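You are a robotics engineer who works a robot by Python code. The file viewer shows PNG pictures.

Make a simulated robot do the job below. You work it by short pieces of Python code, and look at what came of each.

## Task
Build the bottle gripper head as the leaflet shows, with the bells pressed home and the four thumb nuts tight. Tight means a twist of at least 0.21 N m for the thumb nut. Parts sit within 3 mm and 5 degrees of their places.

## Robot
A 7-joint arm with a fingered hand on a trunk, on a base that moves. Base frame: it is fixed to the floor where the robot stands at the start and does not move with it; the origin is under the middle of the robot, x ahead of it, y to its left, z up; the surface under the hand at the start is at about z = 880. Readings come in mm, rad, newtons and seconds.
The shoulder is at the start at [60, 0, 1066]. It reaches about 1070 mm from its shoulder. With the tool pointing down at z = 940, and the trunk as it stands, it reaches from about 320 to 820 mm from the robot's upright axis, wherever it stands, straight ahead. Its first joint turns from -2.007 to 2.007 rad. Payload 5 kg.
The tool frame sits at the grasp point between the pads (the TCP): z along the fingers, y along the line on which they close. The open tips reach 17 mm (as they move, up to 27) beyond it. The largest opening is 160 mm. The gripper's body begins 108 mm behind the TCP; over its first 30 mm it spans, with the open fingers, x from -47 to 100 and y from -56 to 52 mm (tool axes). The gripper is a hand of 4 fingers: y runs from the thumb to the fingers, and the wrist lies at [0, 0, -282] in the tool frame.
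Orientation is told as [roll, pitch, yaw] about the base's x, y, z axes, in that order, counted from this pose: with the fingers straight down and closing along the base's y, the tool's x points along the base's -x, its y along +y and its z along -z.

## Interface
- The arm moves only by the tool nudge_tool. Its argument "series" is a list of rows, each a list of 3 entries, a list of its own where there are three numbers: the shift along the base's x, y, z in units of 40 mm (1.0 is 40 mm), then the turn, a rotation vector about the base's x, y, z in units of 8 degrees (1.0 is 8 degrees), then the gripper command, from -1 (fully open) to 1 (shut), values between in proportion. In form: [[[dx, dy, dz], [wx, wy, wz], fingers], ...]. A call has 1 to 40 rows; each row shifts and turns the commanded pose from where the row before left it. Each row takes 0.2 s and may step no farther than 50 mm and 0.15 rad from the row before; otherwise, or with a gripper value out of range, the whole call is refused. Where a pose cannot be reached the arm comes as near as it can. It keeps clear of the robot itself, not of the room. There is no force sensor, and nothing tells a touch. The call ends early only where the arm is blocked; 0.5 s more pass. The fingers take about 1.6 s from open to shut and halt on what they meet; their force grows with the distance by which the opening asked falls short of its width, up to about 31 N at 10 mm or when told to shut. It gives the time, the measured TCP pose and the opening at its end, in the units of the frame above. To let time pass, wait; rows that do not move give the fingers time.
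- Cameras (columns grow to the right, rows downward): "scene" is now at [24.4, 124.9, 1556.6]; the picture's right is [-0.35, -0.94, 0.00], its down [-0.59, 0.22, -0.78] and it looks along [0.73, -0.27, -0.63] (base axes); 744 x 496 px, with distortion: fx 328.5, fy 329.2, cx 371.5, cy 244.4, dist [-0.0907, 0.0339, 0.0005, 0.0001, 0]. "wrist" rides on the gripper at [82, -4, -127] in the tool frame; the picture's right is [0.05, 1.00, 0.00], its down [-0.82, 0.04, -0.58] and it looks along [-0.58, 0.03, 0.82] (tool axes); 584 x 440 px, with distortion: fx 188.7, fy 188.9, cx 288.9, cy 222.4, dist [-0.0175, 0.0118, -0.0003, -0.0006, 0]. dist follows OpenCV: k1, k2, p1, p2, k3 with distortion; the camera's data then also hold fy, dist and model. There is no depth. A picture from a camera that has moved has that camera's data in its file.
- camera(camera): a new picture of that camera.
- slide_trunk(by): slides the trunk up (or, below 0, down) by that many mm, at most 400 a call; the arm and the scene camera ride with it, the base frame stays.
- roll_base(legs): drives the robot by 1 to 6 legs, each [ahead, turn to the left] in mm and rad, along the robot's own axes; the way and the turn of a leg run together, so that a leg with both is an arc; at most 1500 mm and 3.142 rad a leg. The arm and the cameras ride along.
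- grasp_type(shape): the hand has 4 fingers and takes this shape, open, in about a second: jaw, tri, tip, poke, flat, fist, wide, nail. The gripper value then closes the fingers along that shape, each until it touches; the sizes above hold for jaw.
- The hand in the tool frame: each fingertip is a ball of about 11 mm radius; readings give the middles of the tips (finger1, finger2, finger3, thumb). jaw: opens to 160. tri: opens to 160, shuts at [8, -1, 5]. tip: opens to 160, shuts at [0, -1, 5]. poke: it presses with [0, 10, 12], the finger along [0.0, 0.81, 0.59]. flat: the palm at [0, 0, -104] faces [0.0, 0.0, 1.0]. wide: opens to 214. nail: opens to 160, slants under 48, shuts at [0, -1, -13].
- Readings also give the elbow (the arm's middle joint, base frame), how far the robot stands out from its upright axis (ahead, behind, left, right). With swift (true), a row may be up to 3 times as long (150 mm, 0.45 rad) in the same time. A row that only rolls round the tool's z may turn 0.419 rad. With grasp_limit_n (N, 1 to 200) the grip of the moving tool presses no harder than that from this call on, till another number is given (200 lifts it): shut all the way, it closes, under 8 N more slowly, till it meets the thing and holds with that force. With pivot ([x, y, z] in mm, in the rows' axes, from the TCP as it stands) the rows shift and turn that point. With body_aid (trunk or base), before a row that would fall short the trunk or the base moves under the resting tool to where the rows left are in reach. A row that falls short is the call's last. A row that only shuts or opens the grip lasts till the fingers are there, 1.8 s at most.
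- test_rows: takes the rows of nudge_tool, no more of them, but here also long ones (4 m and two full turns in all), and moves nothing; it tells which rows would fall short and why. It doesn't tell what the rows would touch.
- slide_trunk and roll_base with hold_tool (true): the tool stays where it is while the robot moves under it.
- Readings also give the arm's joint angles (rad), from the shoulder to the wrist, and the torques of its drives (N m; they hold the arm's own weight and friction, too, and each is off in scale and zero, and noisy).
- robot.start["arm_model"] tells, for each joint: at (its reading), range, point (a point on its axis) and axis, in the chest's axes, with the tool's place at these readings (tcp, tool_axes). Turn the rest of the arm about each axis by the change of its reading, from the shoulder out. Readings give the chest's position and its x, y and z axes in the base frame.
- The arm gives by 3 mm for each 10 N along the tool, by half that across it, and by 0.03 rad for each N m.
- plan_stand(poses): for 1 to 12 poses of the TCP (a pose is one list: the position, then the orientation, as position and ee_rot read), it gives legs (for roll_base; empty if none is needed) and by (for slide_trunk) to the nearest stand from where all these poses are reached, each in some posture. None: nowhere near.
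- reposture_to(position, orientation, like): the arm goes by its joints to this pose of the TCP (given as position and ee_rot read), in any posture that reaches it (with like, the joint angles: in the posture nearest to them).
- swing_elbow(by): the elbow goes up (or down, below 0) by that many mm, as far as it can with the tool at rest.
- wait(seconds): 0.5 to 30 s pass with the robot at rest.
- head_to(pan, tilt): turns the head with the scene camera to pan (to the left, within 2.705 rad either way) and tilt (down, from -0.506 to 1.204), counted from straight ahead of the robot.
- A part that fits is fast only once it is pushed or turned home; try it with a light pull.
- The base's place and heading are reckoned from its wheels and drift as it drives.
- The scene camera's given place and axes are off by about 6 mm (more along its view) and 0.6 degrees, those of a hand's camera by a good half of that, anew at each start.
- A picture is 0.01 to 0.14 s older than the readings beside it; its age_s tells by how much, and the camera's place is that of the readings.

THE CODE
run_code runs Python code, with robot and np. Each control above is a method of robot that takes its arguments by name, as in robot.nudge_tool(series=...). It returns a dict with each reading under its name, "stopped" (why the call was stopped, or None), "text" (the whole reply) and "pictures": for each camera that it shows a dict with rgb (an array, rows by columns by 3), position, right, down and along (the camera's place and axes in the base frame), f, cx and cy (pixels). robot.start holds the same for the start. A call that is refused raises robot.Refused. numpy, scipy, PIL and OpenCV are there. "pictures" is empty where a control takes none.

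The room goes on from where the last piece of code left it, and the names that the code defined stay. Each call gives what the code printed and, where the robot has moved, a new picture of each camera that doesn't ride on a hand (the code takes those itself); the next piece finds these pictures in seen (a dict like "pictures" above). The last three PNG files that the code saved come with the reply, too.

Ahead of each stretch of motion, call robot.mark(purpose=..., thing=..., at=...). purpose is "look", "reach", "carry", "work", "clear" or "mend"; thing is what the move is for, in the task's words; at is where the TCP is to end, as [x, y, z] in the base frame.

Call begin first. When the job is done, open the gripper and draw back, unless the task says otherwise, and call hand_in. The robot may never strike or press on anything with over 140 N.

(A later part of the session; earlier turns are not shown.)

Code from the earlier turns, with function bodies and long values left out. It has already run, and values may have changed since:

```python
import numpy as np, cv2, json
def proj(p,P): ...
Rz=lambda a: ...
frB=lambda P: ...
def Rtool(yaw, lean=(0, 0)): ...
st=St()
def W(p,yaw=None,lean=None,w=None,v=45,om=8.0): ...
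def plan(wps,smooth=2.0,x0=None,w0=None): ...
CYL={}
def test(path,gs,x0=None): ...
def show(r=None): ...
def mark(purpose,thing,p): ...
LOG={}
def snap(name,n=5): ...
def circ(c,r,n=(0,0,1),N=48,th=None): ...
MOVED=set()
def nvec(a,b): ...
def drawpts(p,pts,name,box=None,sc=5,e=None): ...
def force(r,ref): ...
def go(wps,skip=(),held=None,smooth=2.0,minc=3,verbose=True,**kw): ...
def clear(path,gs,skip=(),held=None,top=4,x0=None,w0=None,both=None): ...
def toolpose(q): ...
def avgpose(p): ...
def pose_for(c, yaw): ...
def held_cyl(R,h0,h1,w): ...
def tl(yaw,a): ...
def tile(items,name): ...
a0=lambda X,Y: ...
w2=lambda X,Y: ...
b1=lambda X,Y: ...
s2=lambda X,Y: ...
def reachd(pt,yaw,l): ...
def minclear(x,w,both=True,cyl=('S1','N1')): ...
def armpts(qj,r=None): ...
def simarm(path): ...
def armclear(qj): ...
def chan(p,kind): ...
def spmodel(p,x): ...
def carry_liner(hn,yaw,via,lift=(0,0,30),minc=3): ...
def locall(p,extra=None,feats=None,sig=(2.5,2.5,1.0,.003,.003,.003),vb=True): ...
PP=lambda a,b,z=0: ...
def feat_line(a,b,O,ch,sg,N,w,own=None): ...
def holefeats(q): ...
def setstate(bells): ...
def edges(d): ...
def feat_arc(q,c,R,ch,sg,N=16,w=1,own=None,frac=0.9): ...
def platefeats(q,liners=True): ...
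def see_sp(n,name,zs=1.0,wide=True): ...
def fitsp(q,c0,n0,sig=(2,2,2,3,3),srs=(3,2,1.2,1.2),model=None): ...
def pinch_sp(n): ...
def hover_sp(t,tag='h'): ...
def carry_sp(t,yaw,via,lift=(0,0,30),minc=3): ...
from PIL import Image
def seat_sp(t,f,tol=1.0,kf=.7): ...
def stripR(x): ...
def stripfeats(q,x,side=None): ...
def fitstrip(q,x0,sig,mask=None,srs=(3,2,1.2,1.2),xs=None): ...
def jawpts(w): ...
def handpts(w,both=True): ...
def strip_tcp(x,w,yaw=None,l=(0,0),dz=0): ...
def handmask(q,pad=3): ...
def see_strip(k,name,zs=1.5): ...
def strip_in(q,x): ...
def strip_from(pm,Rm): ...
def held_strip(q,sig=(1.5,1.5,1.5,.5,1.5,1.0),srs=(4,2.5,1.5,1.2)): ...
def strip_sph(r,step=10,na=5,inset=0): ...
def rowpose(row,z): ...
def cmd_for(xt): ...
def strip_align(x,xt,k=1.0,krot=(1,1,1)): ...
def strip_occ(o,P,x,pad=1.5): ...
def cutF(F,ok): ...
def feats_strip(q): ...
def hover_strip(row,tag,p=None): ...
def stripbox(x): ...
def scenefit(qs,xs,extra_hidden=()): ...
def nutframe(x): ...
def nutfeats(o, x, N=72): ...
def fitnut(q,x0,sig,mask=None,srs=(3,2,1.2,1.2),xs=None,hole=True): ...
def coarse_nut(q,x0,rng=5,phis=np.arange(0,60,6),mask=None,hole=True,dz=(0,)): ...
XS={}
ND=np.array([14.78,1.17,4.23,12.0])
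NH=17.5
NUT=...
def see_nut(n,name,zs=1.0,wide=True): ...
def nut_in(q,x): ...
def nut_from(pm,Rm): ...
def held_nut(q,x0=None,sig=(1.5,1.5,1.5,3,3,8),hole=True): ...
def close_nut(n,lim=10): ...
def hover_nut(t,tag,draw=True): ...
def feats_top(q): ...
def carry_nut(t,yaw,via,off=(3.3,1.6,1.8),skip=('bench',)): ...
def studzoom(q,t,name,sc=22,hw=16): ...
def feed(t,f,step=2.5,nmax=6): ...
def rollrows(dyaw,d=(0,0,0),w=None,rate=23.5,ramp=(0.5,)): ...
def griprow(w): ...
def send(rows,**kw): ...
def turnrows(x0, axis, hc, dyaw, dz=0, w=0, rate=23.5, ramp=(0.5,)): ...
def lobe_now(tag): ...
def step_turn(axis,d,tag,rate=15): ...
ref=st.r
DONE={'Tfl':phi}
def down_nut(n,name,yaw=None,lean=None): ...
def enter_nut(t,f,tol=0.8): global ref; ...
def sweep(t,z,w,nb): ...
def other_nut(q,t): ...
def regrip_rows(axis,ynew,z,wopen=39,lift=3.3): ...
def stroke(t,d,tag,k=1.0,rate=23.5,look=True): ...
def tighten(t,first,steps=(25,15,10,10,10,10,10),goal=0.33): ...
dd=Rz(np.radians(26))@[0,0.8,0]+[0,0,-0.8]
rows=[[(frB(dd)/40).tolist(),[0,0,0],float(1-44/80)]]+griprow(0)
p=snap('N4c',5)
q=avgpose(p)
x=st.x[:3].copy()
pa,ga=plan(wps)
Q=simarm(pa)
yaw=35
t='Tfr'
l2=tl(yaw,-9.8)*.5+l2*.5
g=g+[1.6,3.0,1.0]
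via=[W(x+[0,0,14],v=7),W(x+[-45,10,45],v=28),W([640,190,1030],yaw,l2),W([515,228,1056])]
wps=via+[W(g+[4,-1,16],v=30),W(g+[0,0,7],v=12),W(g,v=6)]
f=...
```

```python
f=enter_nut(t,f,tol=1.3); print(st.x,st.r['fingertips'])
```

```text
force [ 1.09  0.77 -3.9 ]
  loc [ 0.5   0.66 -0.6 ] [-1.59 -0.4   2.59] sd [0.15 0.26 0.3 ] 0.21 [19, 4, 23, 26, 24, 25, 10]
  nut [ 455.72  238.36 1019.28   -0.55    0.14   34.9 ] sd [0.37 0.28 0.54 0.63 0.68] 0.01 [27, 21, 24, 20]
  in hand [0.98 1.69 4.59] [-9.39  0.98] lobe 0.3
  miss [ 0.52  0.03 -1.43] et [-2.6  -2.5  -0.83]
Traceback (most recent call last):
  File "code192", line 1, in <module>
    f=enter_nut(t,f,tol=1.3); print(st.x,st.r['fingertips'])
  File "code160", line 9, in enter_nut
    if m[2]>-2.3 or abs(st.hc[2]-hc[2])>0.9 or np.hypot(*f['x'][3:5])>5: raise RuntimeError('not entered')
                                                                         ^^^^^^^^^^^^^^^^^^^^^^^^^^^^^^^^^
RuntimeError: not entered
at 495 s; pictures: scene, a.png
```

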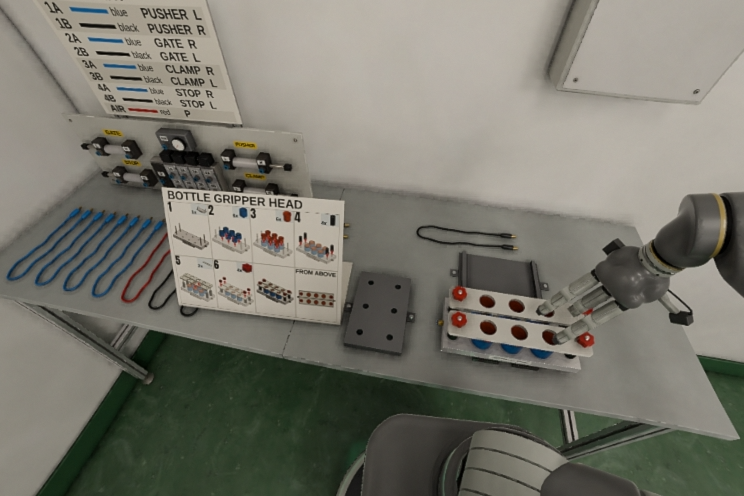

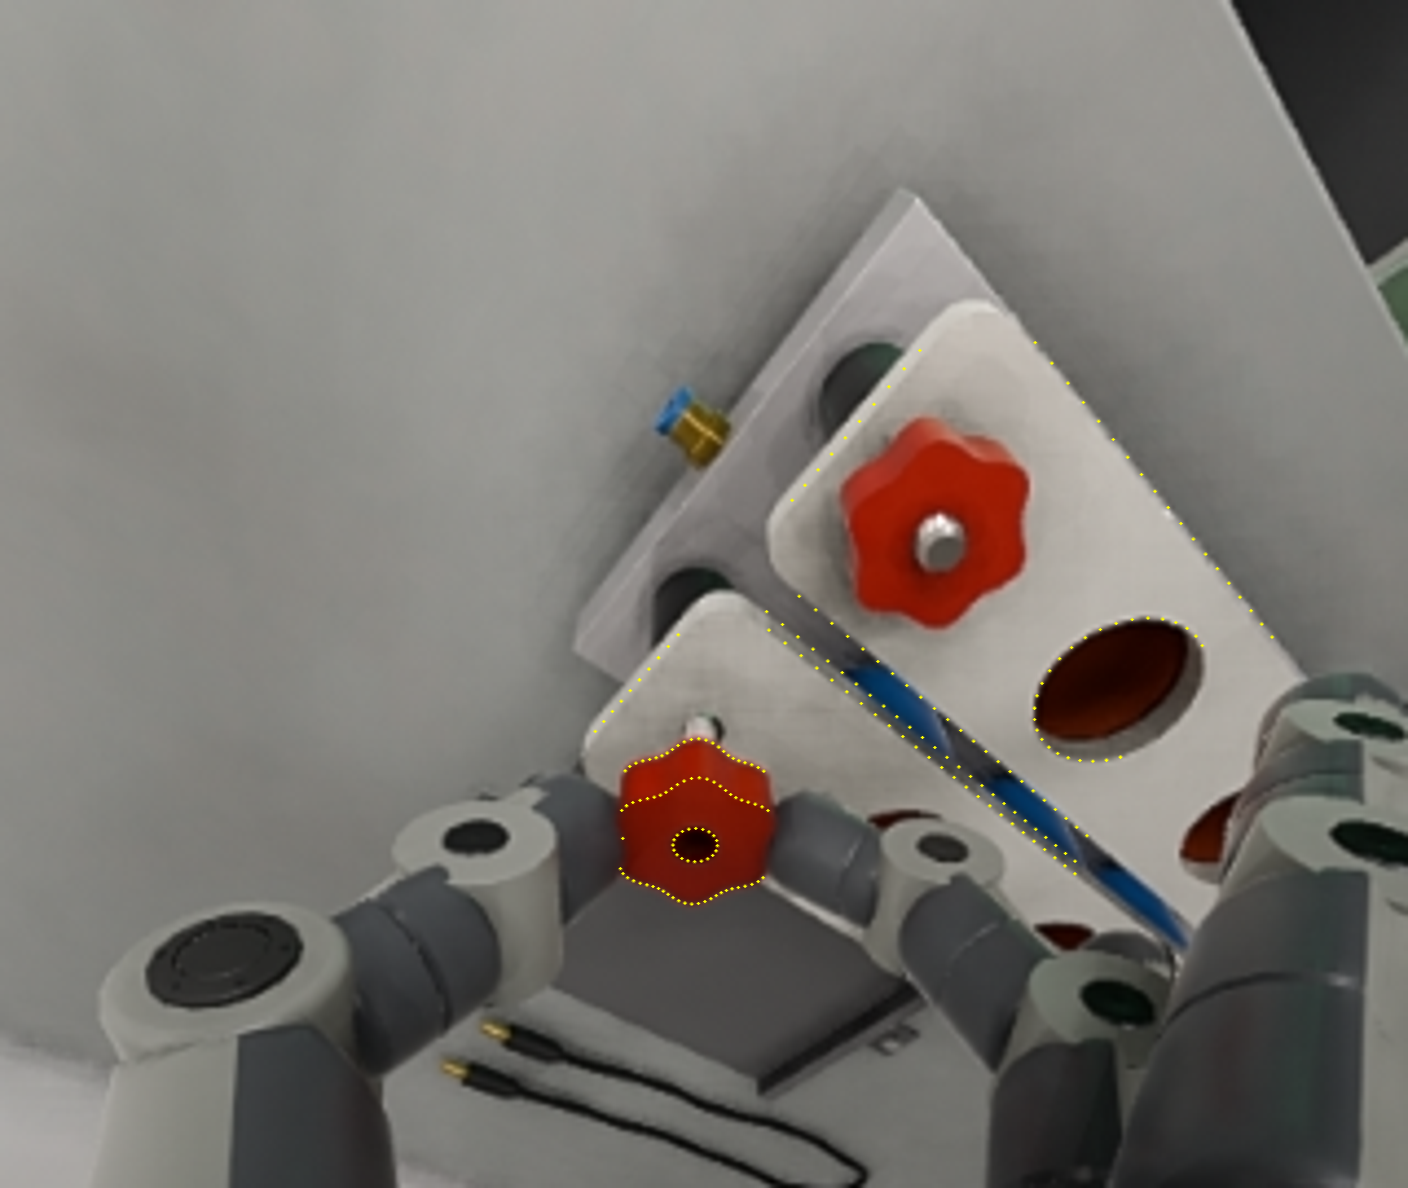

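```python
go([W(st.x[:3]+[-0.15,0.15,-3.0],v=2.5)],smooth=0.4,verbose=False,skip=(t,)); show(); print(' force',force(st.r,ref)); f=hover_nut(t,'i2')
```

```text
t 495.2 meas [ 457.    237.08 1022.9 ] 35.11 [-7.58 -6.16] err [-2.31 -2.61  1.13] w 27.8 tips [0.1, 23.4, 4.8] [-0.1, -24.8, 3.9] 
   q [1.881, 1.25, 1.88, 2.15, -1.635, 1.777, -2.349] tq [-0.18, -15.34, 12.68, -3.42, 0.13, 0.09, -0.06] chest 1123.8
 force [ 0.47 -0.93 -8.54]
  loc [ 0.22 -2.51 -1.27] [-0.79  0.37  2.51] sd [0.14 0.2  0.3 ] 0.24 [18, 10, 22, 23, 24, 23, 9]
  nut [ 455.33  236.65 1019.84   -1.55   -1.94   34.97] sd [0.36 0.27 0.52 0.63 0.69] 0.09 [29, 23, 24, 20]
  in hand [1.31 1.48 3.49] [-7.5  -0.06] lobe 0.4
  miss [ 0.44 -1.04 -0.85] et [-2.53 -3.88  1.71]
at 495 s; pictures: scene, a.png
```

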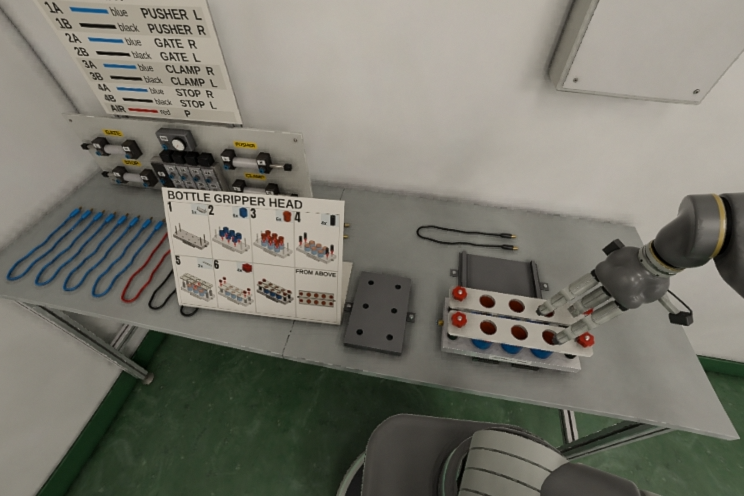

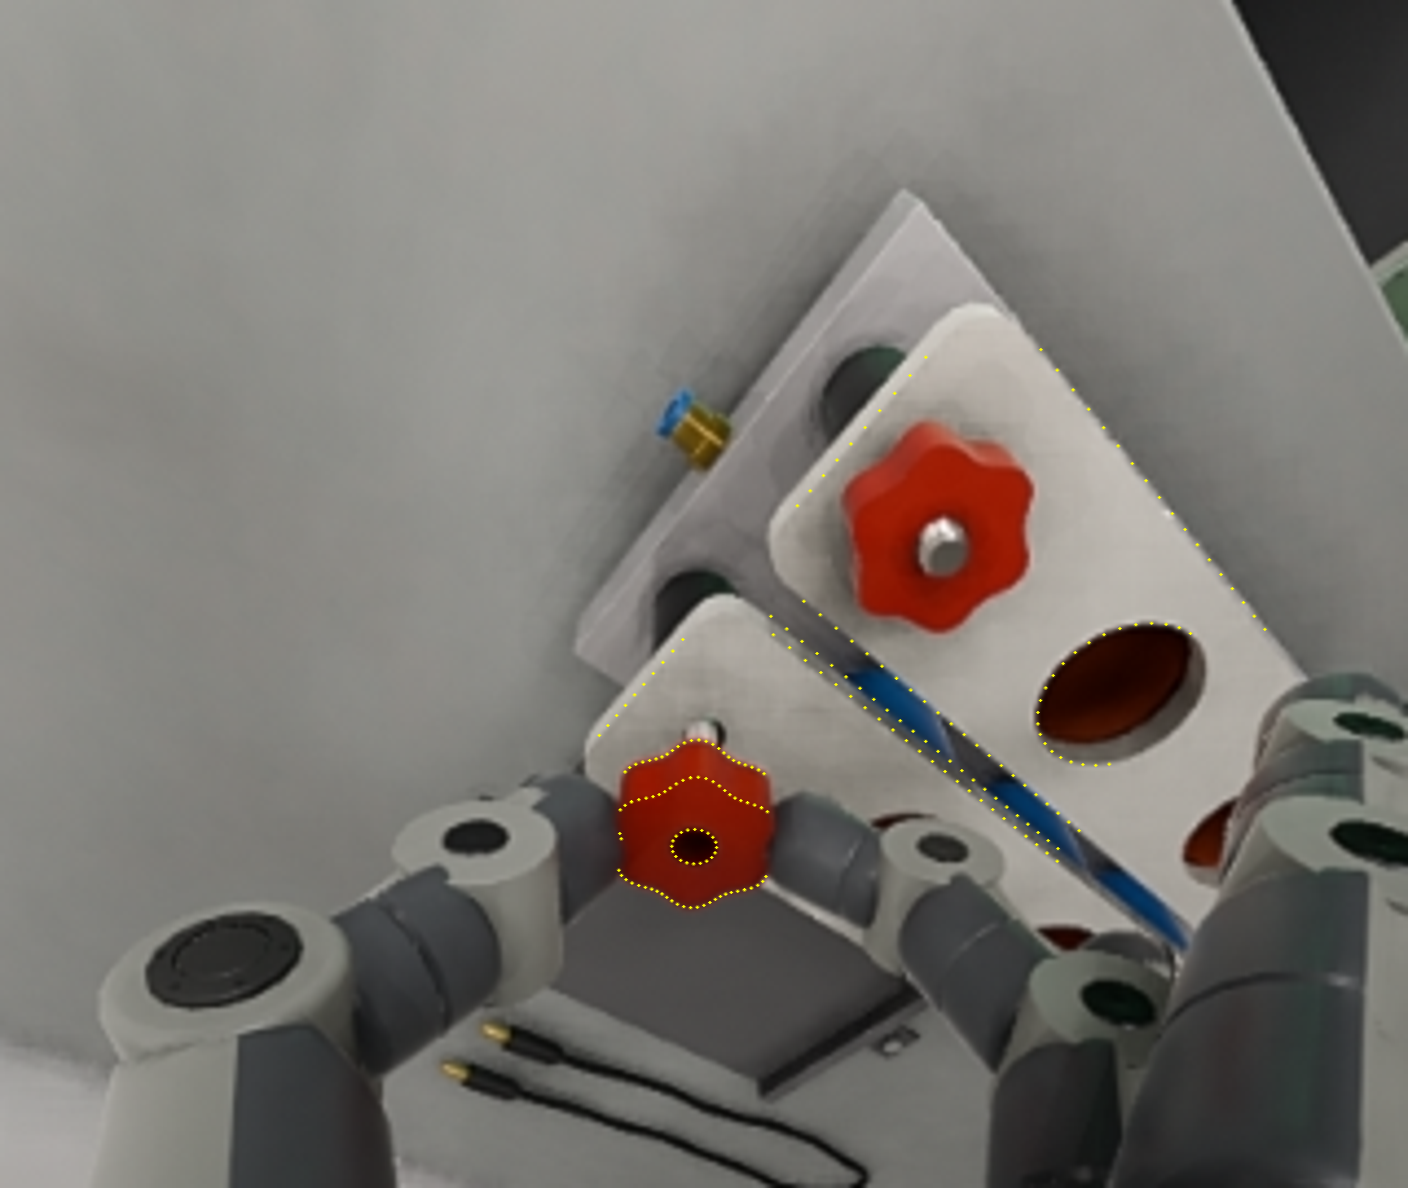

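```python
ims=[]
for tag in('h','h2','i','i2'):
    p=LOG['nTfr'+tag]; q=locall(p,np.array([np.r_[st.hc-st.hn*h,19] for h in(2,10)]),feats_top)
    x0=np.r_[XS['Tnr'][:2],998.7,0,0,DONE['Tnr'],ND]; fo=fitnut(q,x0,[2,2,2,.1,.1,10]+[.03]*4,handmask(q,1),hole=False,srs=(2,1.2,1.2))
    hc0,hn0,hl0=st.hc.copy(),st.hn.copy(),st.hl.copy()
    fh=fitnut(q,nut_from(*toolpose(q)),[1.5,1.5,1.5,3,3,8]+[.03]*4,handmask(q,0.5),hole=True); tip=fh['x'][:3]-NH*nvec(*fh['x'][3:5])
    b=fo['x'][:3]-np.r_[XS['Tnr'][:2],998.7]
    print(tag,'ref nut off',b,'held tip miss',tip-XS['Tfr'],'corr',tip-XS['Tfr']-b)
    a=proj(q,XS[t]-[0,0,14]); pts=np.vstack([proj(q,circ(XS[t]-[0,0,21],4,(0,0,1),24)),proj(q,np.array([tip-[0,0,k] for k in np.arange(0,23,1.)])),proj(q,np.array([XS[t]-[0,0,k] for k in np.arange(0,22,3.)]))])
    drawpts(q,pts,'t.png',(int(a[0])-13,int(a[1])-15,int(a[0])+13,int(a[1])+11),20); ims.append(np.array(Image.open('t.png')))
Image.fromarray(np.vstack([np.hstack(ims[:2]),np.hstack(ims[2:])])).save('c.png')
```

```text
  loc [-0.82 -1.62 -0.46] [-1.38  0.64  3.75] sd [0.16 0.2  0.3 ] 0.15 [19, 10, 25, 29, 24, 26, 10]
h ref nut off [ 0.4   0.42 -0.03] held tip miss [-3.    0.26  5.43] corr [-3.4  -0.15  5.46]
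  loc [-0.23 -0.46 -1.07] [-2.02 -0.74  1.68] sd [0.15 0.27 0.29] 0.23 [20, 10, 24, 28, 24, 25, 10, 5]
h2 ref nut off [ 0.85  1.93 -1.72] held tip miss [0.02 0.9  1.14] corr [-0.83 -1.03  2.86]
  loc [ 0.5   0.66 -0.6 ] [-1.59 -0.4   2.59] sd [0.15 0.26 0.3 ] 0.21 [19, 4, 23, 26, 24, 25, 10]
i ref nut off [ 0.84  1.77 -1.86] held tip miss [ 0.25 -0.13 -1.13] corr [-0.58 -1.91  0.73]
  loc [ 0.22 -2.51 -1.27] [-0.79  0.37  2.51] sd [0.14 0.2  0.3 ] 0.24 [18, 10, 22, 23, 24, 23, 9]
i2 ref nut off [ 0.83  0.96 -1.39] held tip miss [ 0.28 -1.16 -0.64] corr [-0.54 -2.12  0.75]
at 495 s; pictures: t.png, c.png
```

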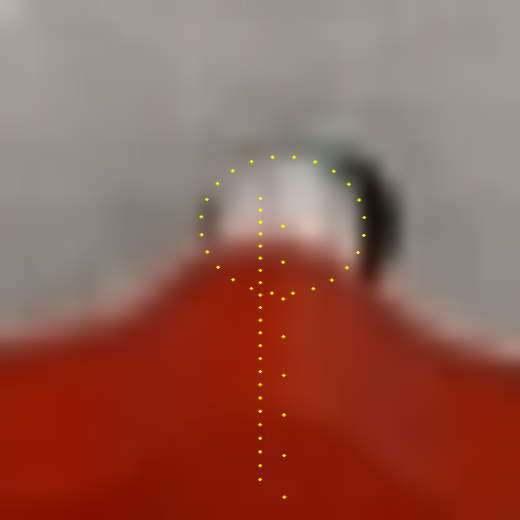

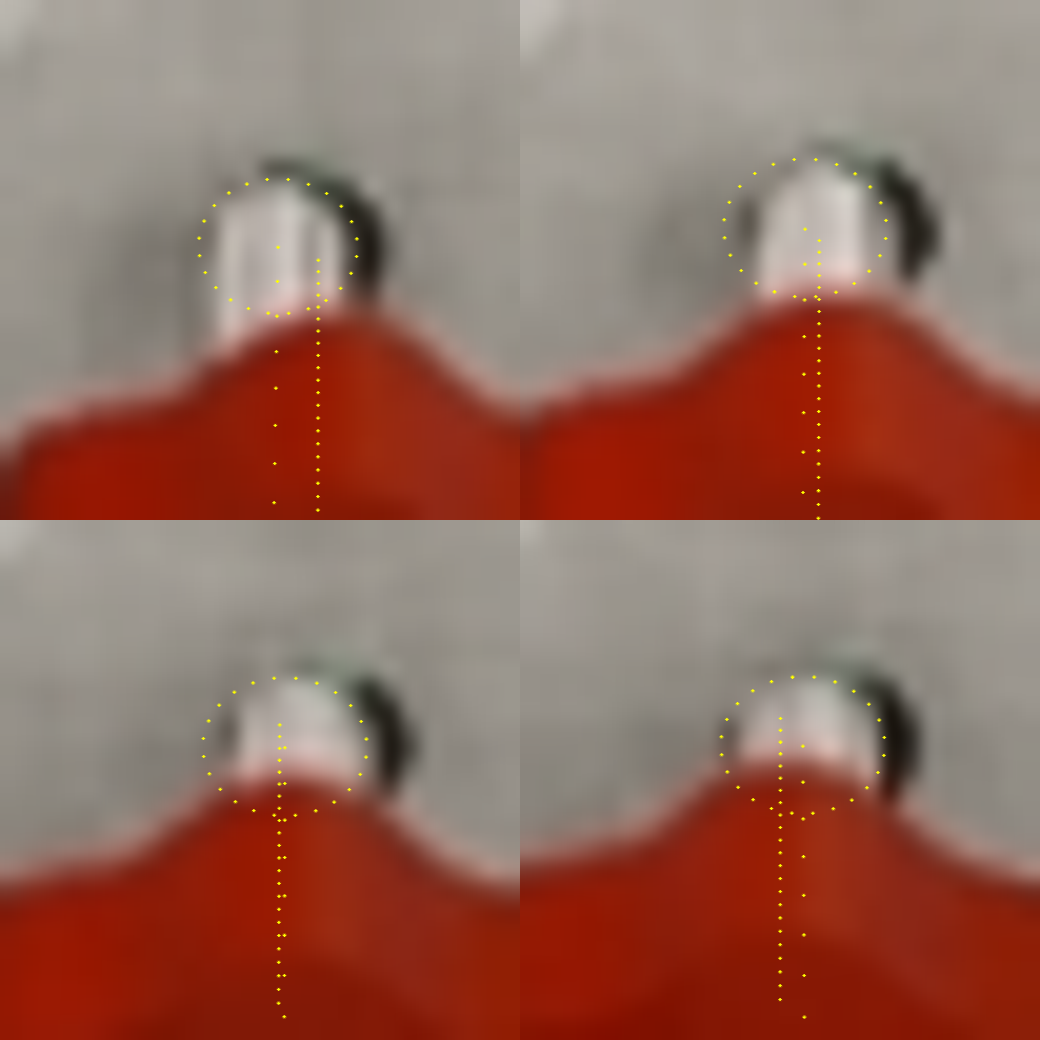

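```python
def hover_ref(t,tag,rt='Tnr'):
    ex=np.array([np.r_[st.hc-st.hn*h,19] for h in(2,10)]); p=snap('n'+t+tag,5); q=locall(p,ex,feats_top,vb=False); q['r']=p['r']
    x0=np.r_[XS[rt][:2],998.7,0,0,DONE[rt],ND]; fo=fitnut(q,x0,[2,2,2,.1,.1,10]+[.03]*4,handmask(q,1),hole=False,srs=(2,1.2,1.2)); b=fo['x'][:3]-x0[:3]
    f=held_nut(q); f['m']=f['tip']-XS[t]-b; f['c']=f['c']-b; f['et']=toolpose(q)[0]-st.x[:3]-b; f['q']=q; print('  ref',b,'phi',round(fo['x'][5],1),'miss',f['m'],'et',f['et'])
    drawpts(q,np.vstack([f['pts'],fo['pts']]),'a.png',(230,100,390,250),8); return f
mark("mend","thumb nut",st.x[:3]+[0.3,1.4,4.2])
go([W(st.x[:3]+[0,0.2,3.6],v=4),W(st.x[:3]+[0.3,1.5,4.2],v=3)],smooth=0.3,verbose=False,skip=(t,)); show(); print(' force',force(st.r,ref)); f=hover_ref(t,'h3')
```

```text
t 495.8 meas [ 460.    238.13 1025.6 ] 35.11 [-7.54 -6.21] err [ 0.39 -3.06 -0.37] w 27.7 tips [0.1, 23.4, 4.8] [-0.1, -24.8, 3.9] 
   q [1.878, 1.244, 1.881, 2.145, -1.632, 1.778, -2.347] tq [-0.43, -15.94, 16.02, -4.33, 0.14, -0.08, 0.05] chest 1123.6
 force [ 0.48  0.03 -0.53]
  nut [ 456.81  237.8  1021.27   -0.07   -0.13   34.82] sd [0.34 0.27 0.5  0.61 0.66] 0.08 [33, 24, 24, 20]
  in hand [1.29 1.59 4.43] [-9.5   0.67] lobe 0.5
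  ref [ 0.53  0.7  -0.6 ] phi 50.8 miss [ 0.94 -1.15  1.16] et [-1.94 -5.14  0.46]
at 496 s; pictures: scene, a.png
```

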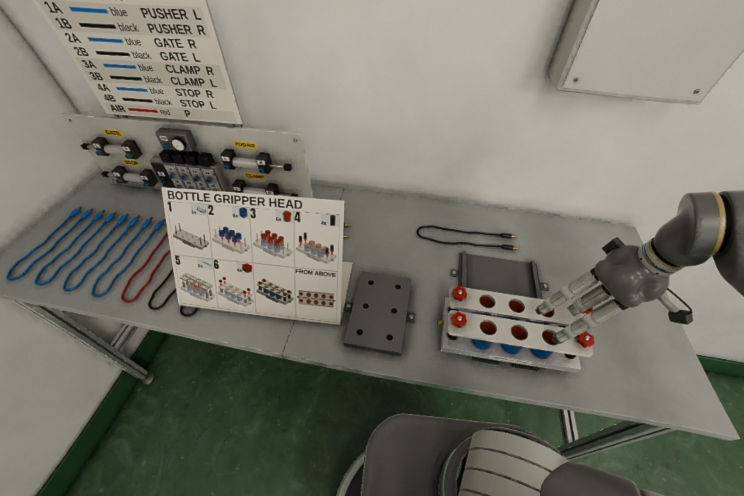

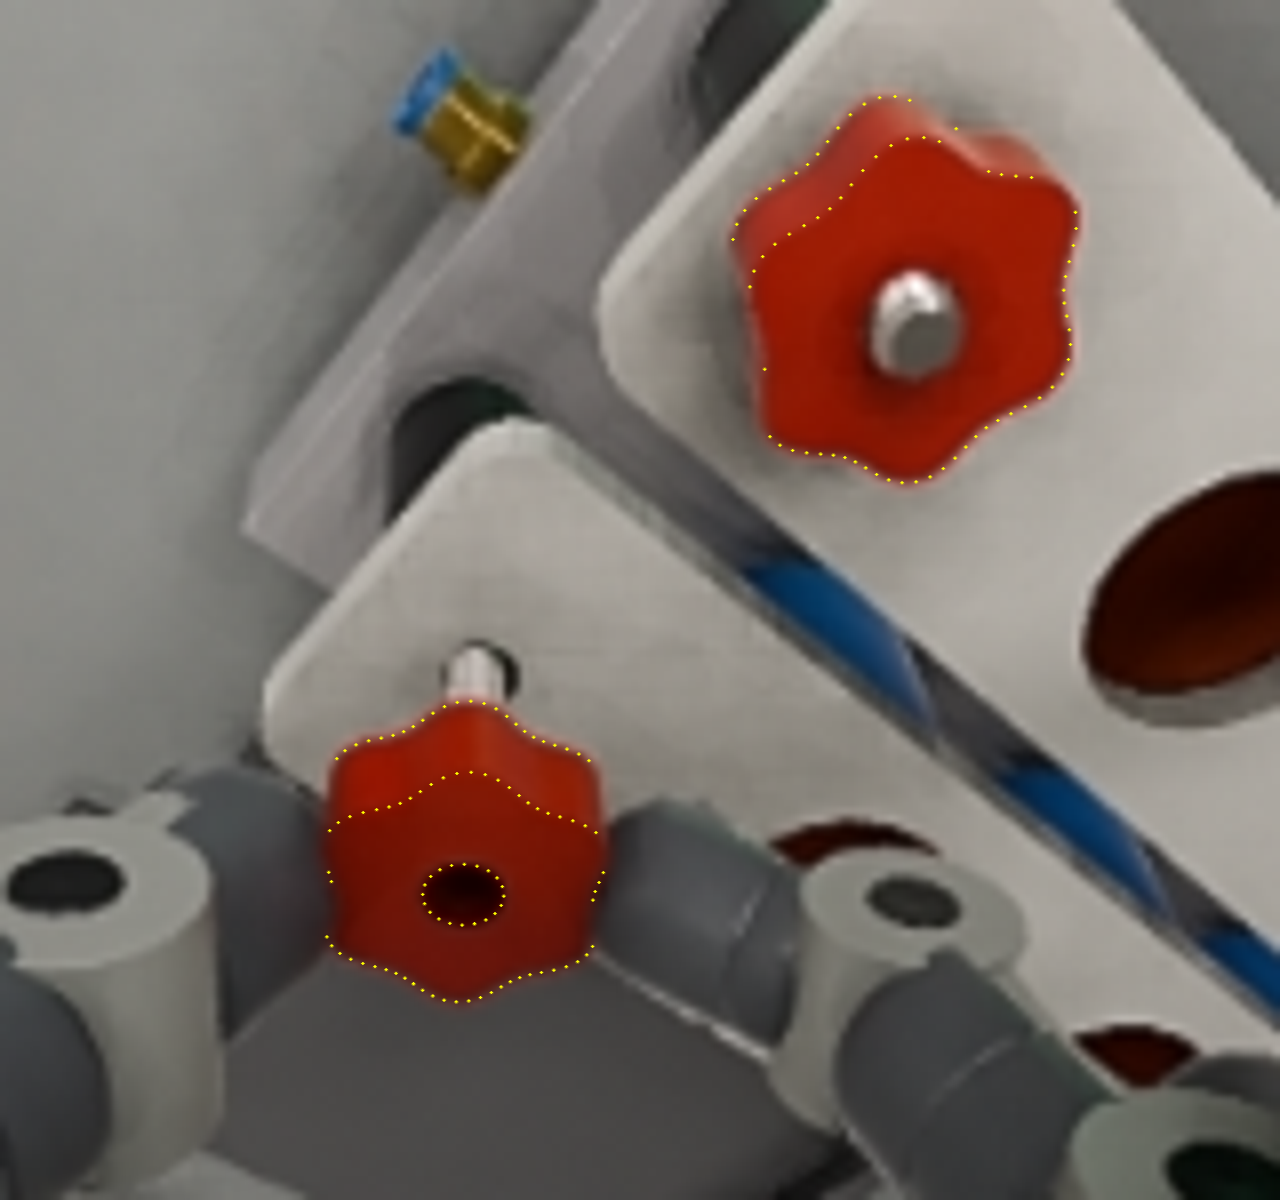

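```python
def lateral(f,t):
    q=f['q']; tip=f['tip']; a=proj(q,XS[t]-[0,0,14])
    pts=np.vstack([proj(q,circ(np.r_[tip[:2],982.2],4,(0,0,1),24)),proj(q,np.array([np.r_[tip[:2],z] for z in np.arange(982.2,1003,1.)]))])
    drawpts(q,pts,'c.png',(int(a[0])-13,int(a[1])-15,int(a[0])+13,int(a[1])+11),36)
lateral(f,t)
```

```text
at 496 s; pictures: c.png
```

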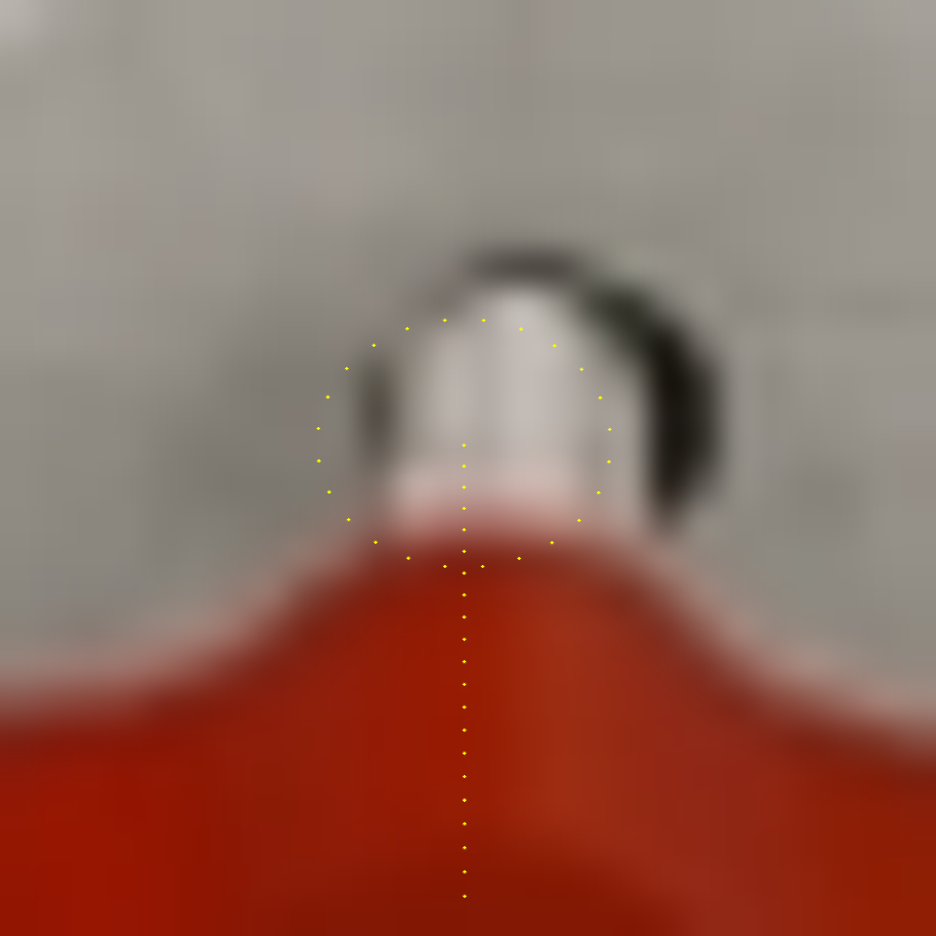

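```python
go([W(st.x[:3]+[-1.1,1.0,0.3],v=3)],smooth=0.3,verbose=False,skip=(t,)); show(); f=hover_ref(t,'h4'); lateral(f,t)
```

```text
t 496.2 meas [ 456.69  239.41 1026.8 ] 35.11 [-7.54 -6.21] err [-1.82 -2.79  0.53] w 27.7 tips [0.1, 23.4, 4.8] [-0.1, -24.8, 3.9] 
   q [1.88, 1.244, 1.883, 2.15, -1.632, 1.778, -2.346] tq [-0.08, -15.38, 16.39, -4.34, 0.14, -0.11, 0.01] chest 1123.7
  nut [ 455.87  238.97 1020.59   -0.07   -0.2    34.91] sd [0.36 0.28 0.52 0.63 0.67] 0.1 [30, 24, 24, 20]
  in hand [1.23 1.58 4.53] [-9.51  0.55] lobe 0.4
  ref [ 0.67  0.86 -0.82] phi 51.2 miss [-0.15 -0.11  0.71] et [-2.   -5.16 -0.21]
at 496 s; pictures: scene, a.png, c.png
```

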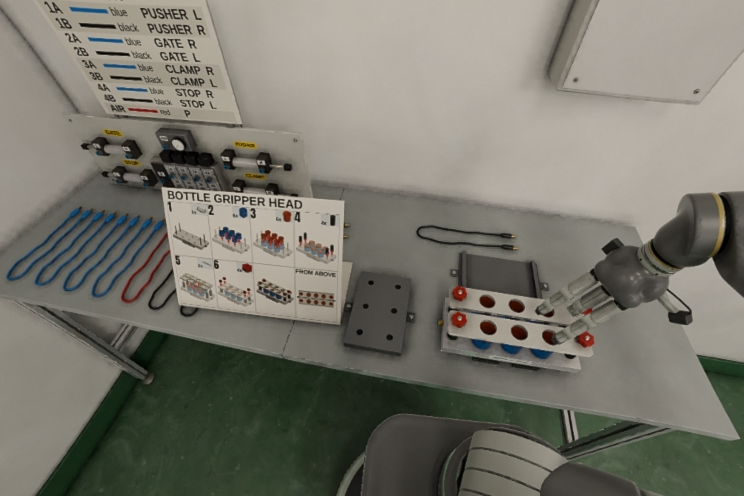

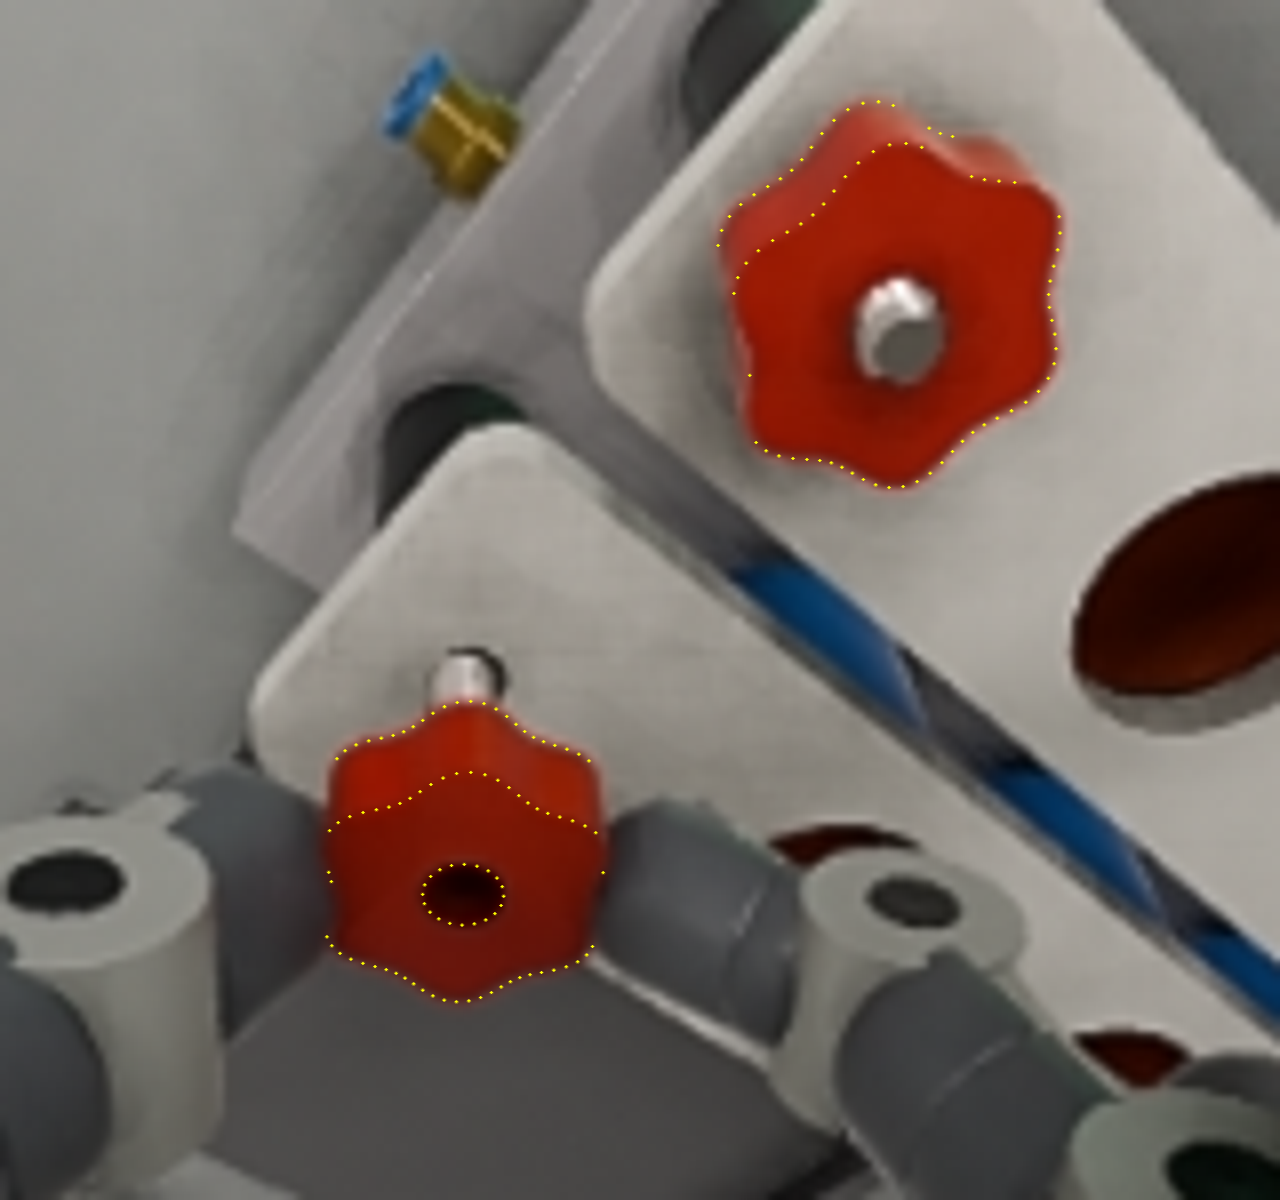

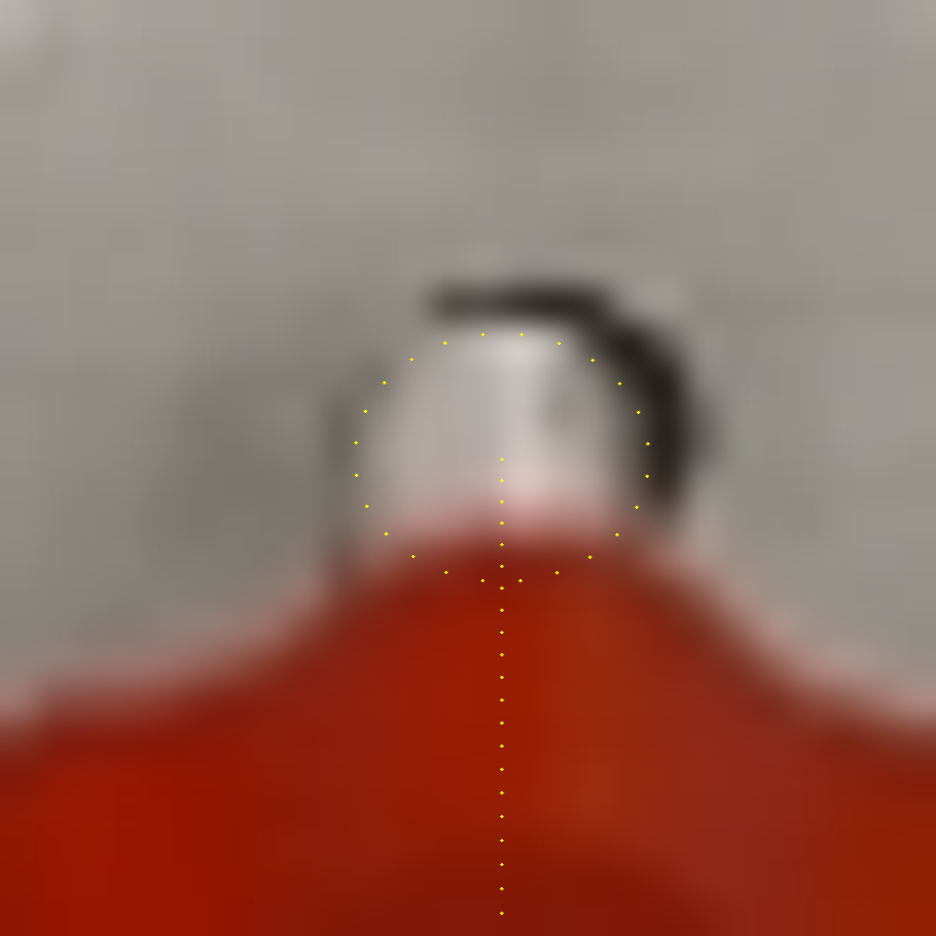

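```python
mark("carry","thumb nut",XS[t]+[0,0,3])
ref=st.r; hc=st.hc.copy()
go([W(st.x[:3]+[0,0,-4.5],v=2.5)],smooth=0.4,verbose=False,skip=(t,)); print(' force',force(st.r,ref)); f=hover_ref(t,'i3'); m=f['m']
if m[2]<-2.0 and abs(st.hc[2]-hc[2])<0.7 and np.hypot(*f['x'][3:5])<5:
    x=st.x[:3].copy(); d=np.r_[-(f['c'][:2]-XS[t][:2])*.5,0]; D=m[2]+17.95
    go([W(x+d+[0,0,-D+2],v=5),W(x+d+[0,0,-D-1.2],v=2.5)],smooth=0.5,verbose=True,skip=(t,),minc=0); show(); print(' force',force(st.r,ref)); f=hover_ref(t,'j'); print(st.x,st.r['fingertips'])
```

```text
force [-1.13 -0.27 -0.39]
  nut [ 454.76  239.05 1015.08   -5.43   -3.49   35.41] sd [0.33 0.26 0.48 0.68 0.73] 0.08 [30, 24, 24, 20]
  in hand [1.72 1.56 4.31] [-3.39  0.88] lobe 0.1
  ref [ 0.92  1.36 -1.34] phi 51.4 miss [ 0.13  0.47 -4.17] et [-2.96 -5.25 -0.82]
at 497 s; pictures: scene, a.png
```

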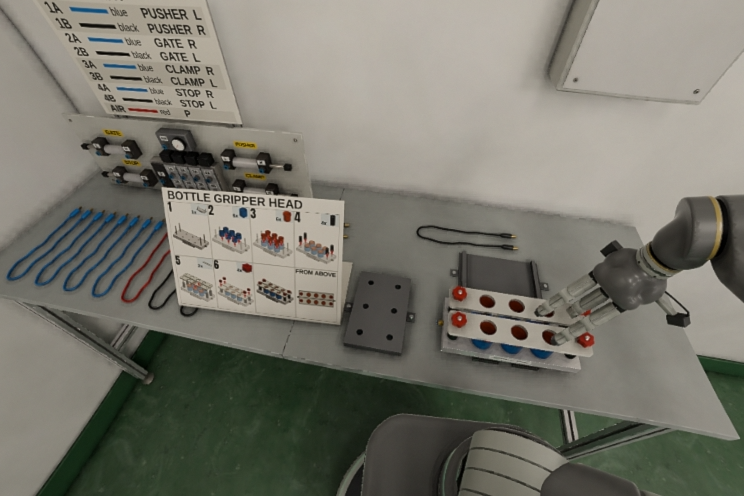

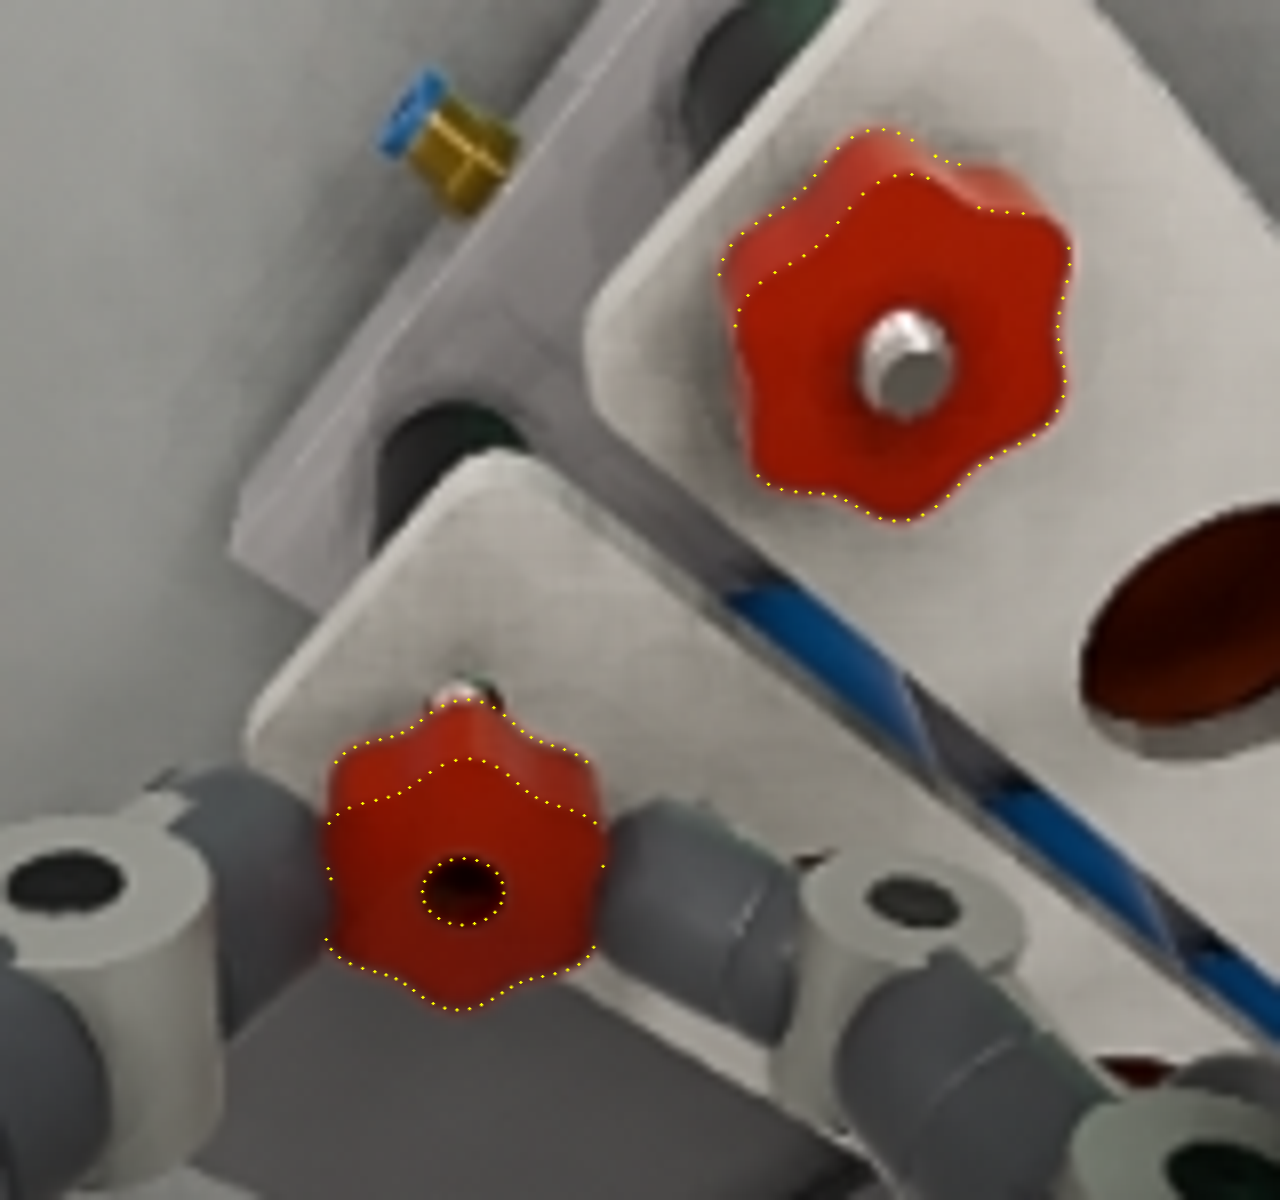

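```python
x=st.x[:3].copy(); d=np.r_[1.3,0.7,0]; D=m[2]+17.95
go([W(x+d+[0,0,-2],v=3),W(x+d+[0,0,-D+2],v=5),W(x+d+[0,0,-D-1.0],v=2.5)],smooth=0.5,verbose=True,skip=(t,),minc=0); show(); print(' force',force(st.r,ref)); f=hover_ref(t,'j'); print(st.x,st.r['fingertips'])
```

```text
rows 5 [('Pf', (7.6, 4, [0.0, -12.0, 4.0])), ('sTfr', (15.7, 4, [0.0, -12.0, 4.0])), ('Pn', (24.1, 4, [30.0, 124.0, -14.0]))]
t 498.5 meas [ 457.66  241.5  1007.8 ] 34.99 [-7.59 -6.14] err [-2.15 -1.4   0.81] w 27.4 tips [0.1, 23.4, 4.8] [-0.1, -24.8, 3.9] 
   q [1.878, 1.262, 1.848, 2.175, -1.651, 1.742, -2.318] tq [-1.8, -15.57, 14.63, -2.95, 1.35, 0.26, 0.03] chest 1123.8
 force [ 0.05  3.35 -4.03]
  nut [ 456.46  238.72 1002.51   -0.11   -0.15   34.45] sd [0.36 0.28 0.53 0.68 0.74] 0.1 [30, 24, 24, 15]
  in hand [1.59 0.93 4.2 ] [-9.54  0.7 ] lobe 0.8
  ref [ 0.41  0.44 -0.06] phi 51.0 miss [  0.72   0.04 -18.13] et [-2.49 -4.93 -0.03]
[ 459.81  242.9  1006.99   35.     -7.65   -6.07] [[30.1, 108.1, -1.8], [0.1, 23.4, 4.8], [-29.1, 95.0, 3.9], [-0.1, -24.8, 3.9]]
at 499 s; pictures: scene, a.png
```

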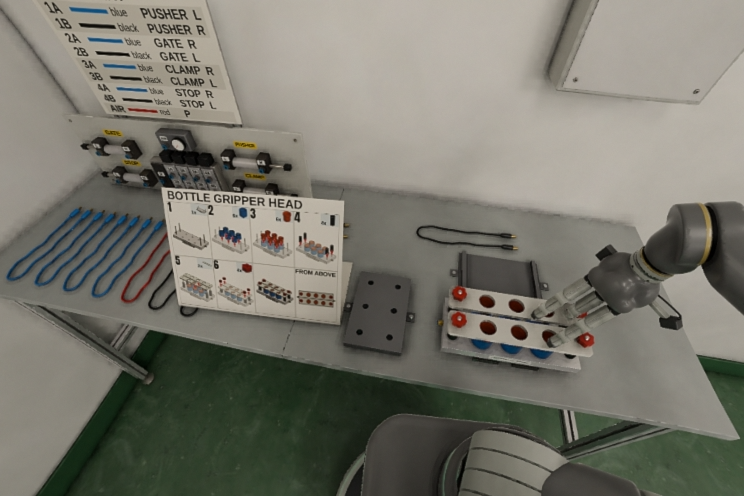

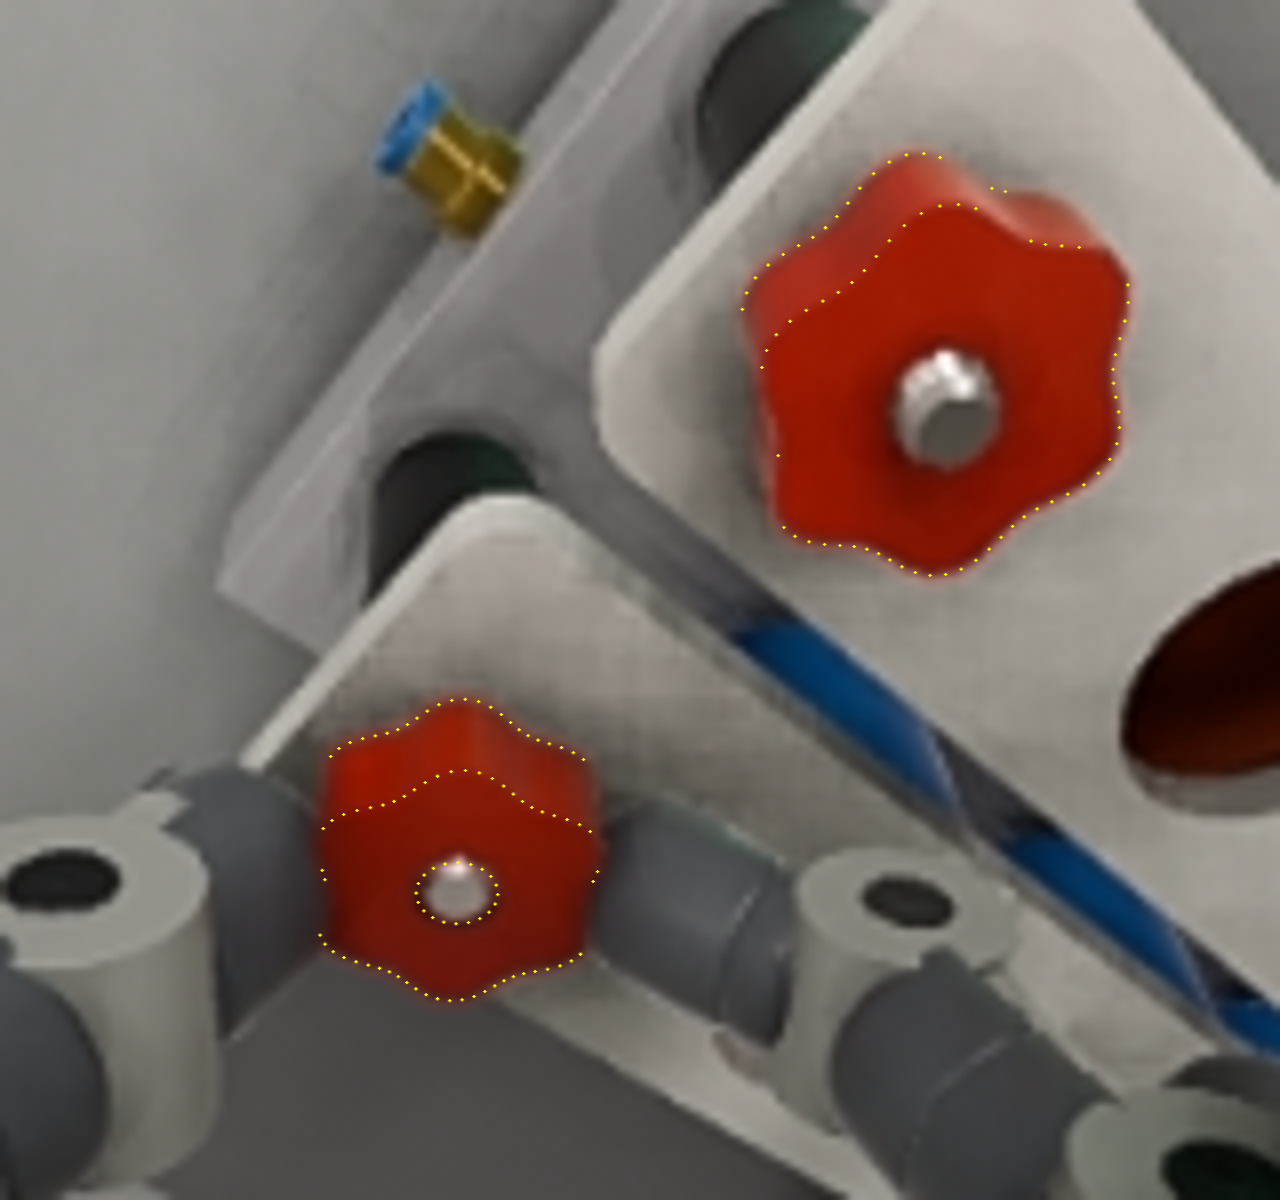

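```python
piv=np.array([1.0,1.0,8.5]); P=st.x[:3]+Rtool(st.x[3],st.x[4:])@piv; g=P-Rtool(35)@piv+[0.1,-0.9,0.3]; print(g)
mark("work","thumb nut",g+[0,0,-1.5])
go([W(g,35,(0,0),om=5)],smooth=0.8,verbose=True,skip=(t,),minc=0); show(); f=hover_ref(t,'u')
print(sweep('Tfr',1005.5,27,['nTnr','Tnr','Pn','Pf']),sweep('Tfr',1005.6,39,['nTnr','Tnr','Pn','Pf']))
h=np.r_[st.hc[:2]*.8,0]; NAX=st.x[:2]+(Rtool(st.x[3])@h)[:2]; print('NAX',NAX,NAX-XS[t][:2]); rows,_=turnrows(st.x,NAX,h,-305,dz=-0.7); print(robot.test_rows(series=rows)['text'])
```

```text
[ 461.05  242.9  1007.26]
rows 3 [('Pf', (7.6, 0, [0.0, -12.0, 4.0])), ('sTfr', (15.7, 0, [0.0, -12.0, 4.0])), ('Pn', (24.5, 0, [30.0, 124.0, -14.0]))]
t 499.4 meas [ 459.3   241.08 1006.5 ] 34.93 [-0.12 -0.23] err [-1.75 -1.82 -0.76] w 27.4 tips [0.1, 23.4, 4.8] [-0.1, -24.8, 3.9] 
   q [1.77, 1.14, 1.785, 2.126, -1.67, 1.829, -2.314] tq [-0.67, -15.25, 15.56, -4.38, 0.48, 0.13, -0.08] chest 1123.7
  nut [ 456.24  238.6  1003.08    1.09    0.71   35.02] sd [0.25 0.2  0.52 0.76 0.81] 0.1 [33, 24, 24, 17]
  in hand [2.67 1.05 3.9 ] [-1.39  0.14] lobe 0.2
  ref [0.3  0.25 0.15] phi 51.1 miss [  0.24  -0.16 -17.76] et [-2.32 -3.89 -0.43]
(6.2, -260) (2.9, -90)
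NAX [458.82 242.36] [3.45 4.08]
every row is in reach
fingertips at the last pose, as now bent (base frame): [[393.0, -115.0, 1007.0], [473.0, -157.0, 1000.0], [446.0, -83.0, 1001.0], [505.0, -192.0, 1001.0]]
at 499 s; pictures: scene, a.png
```

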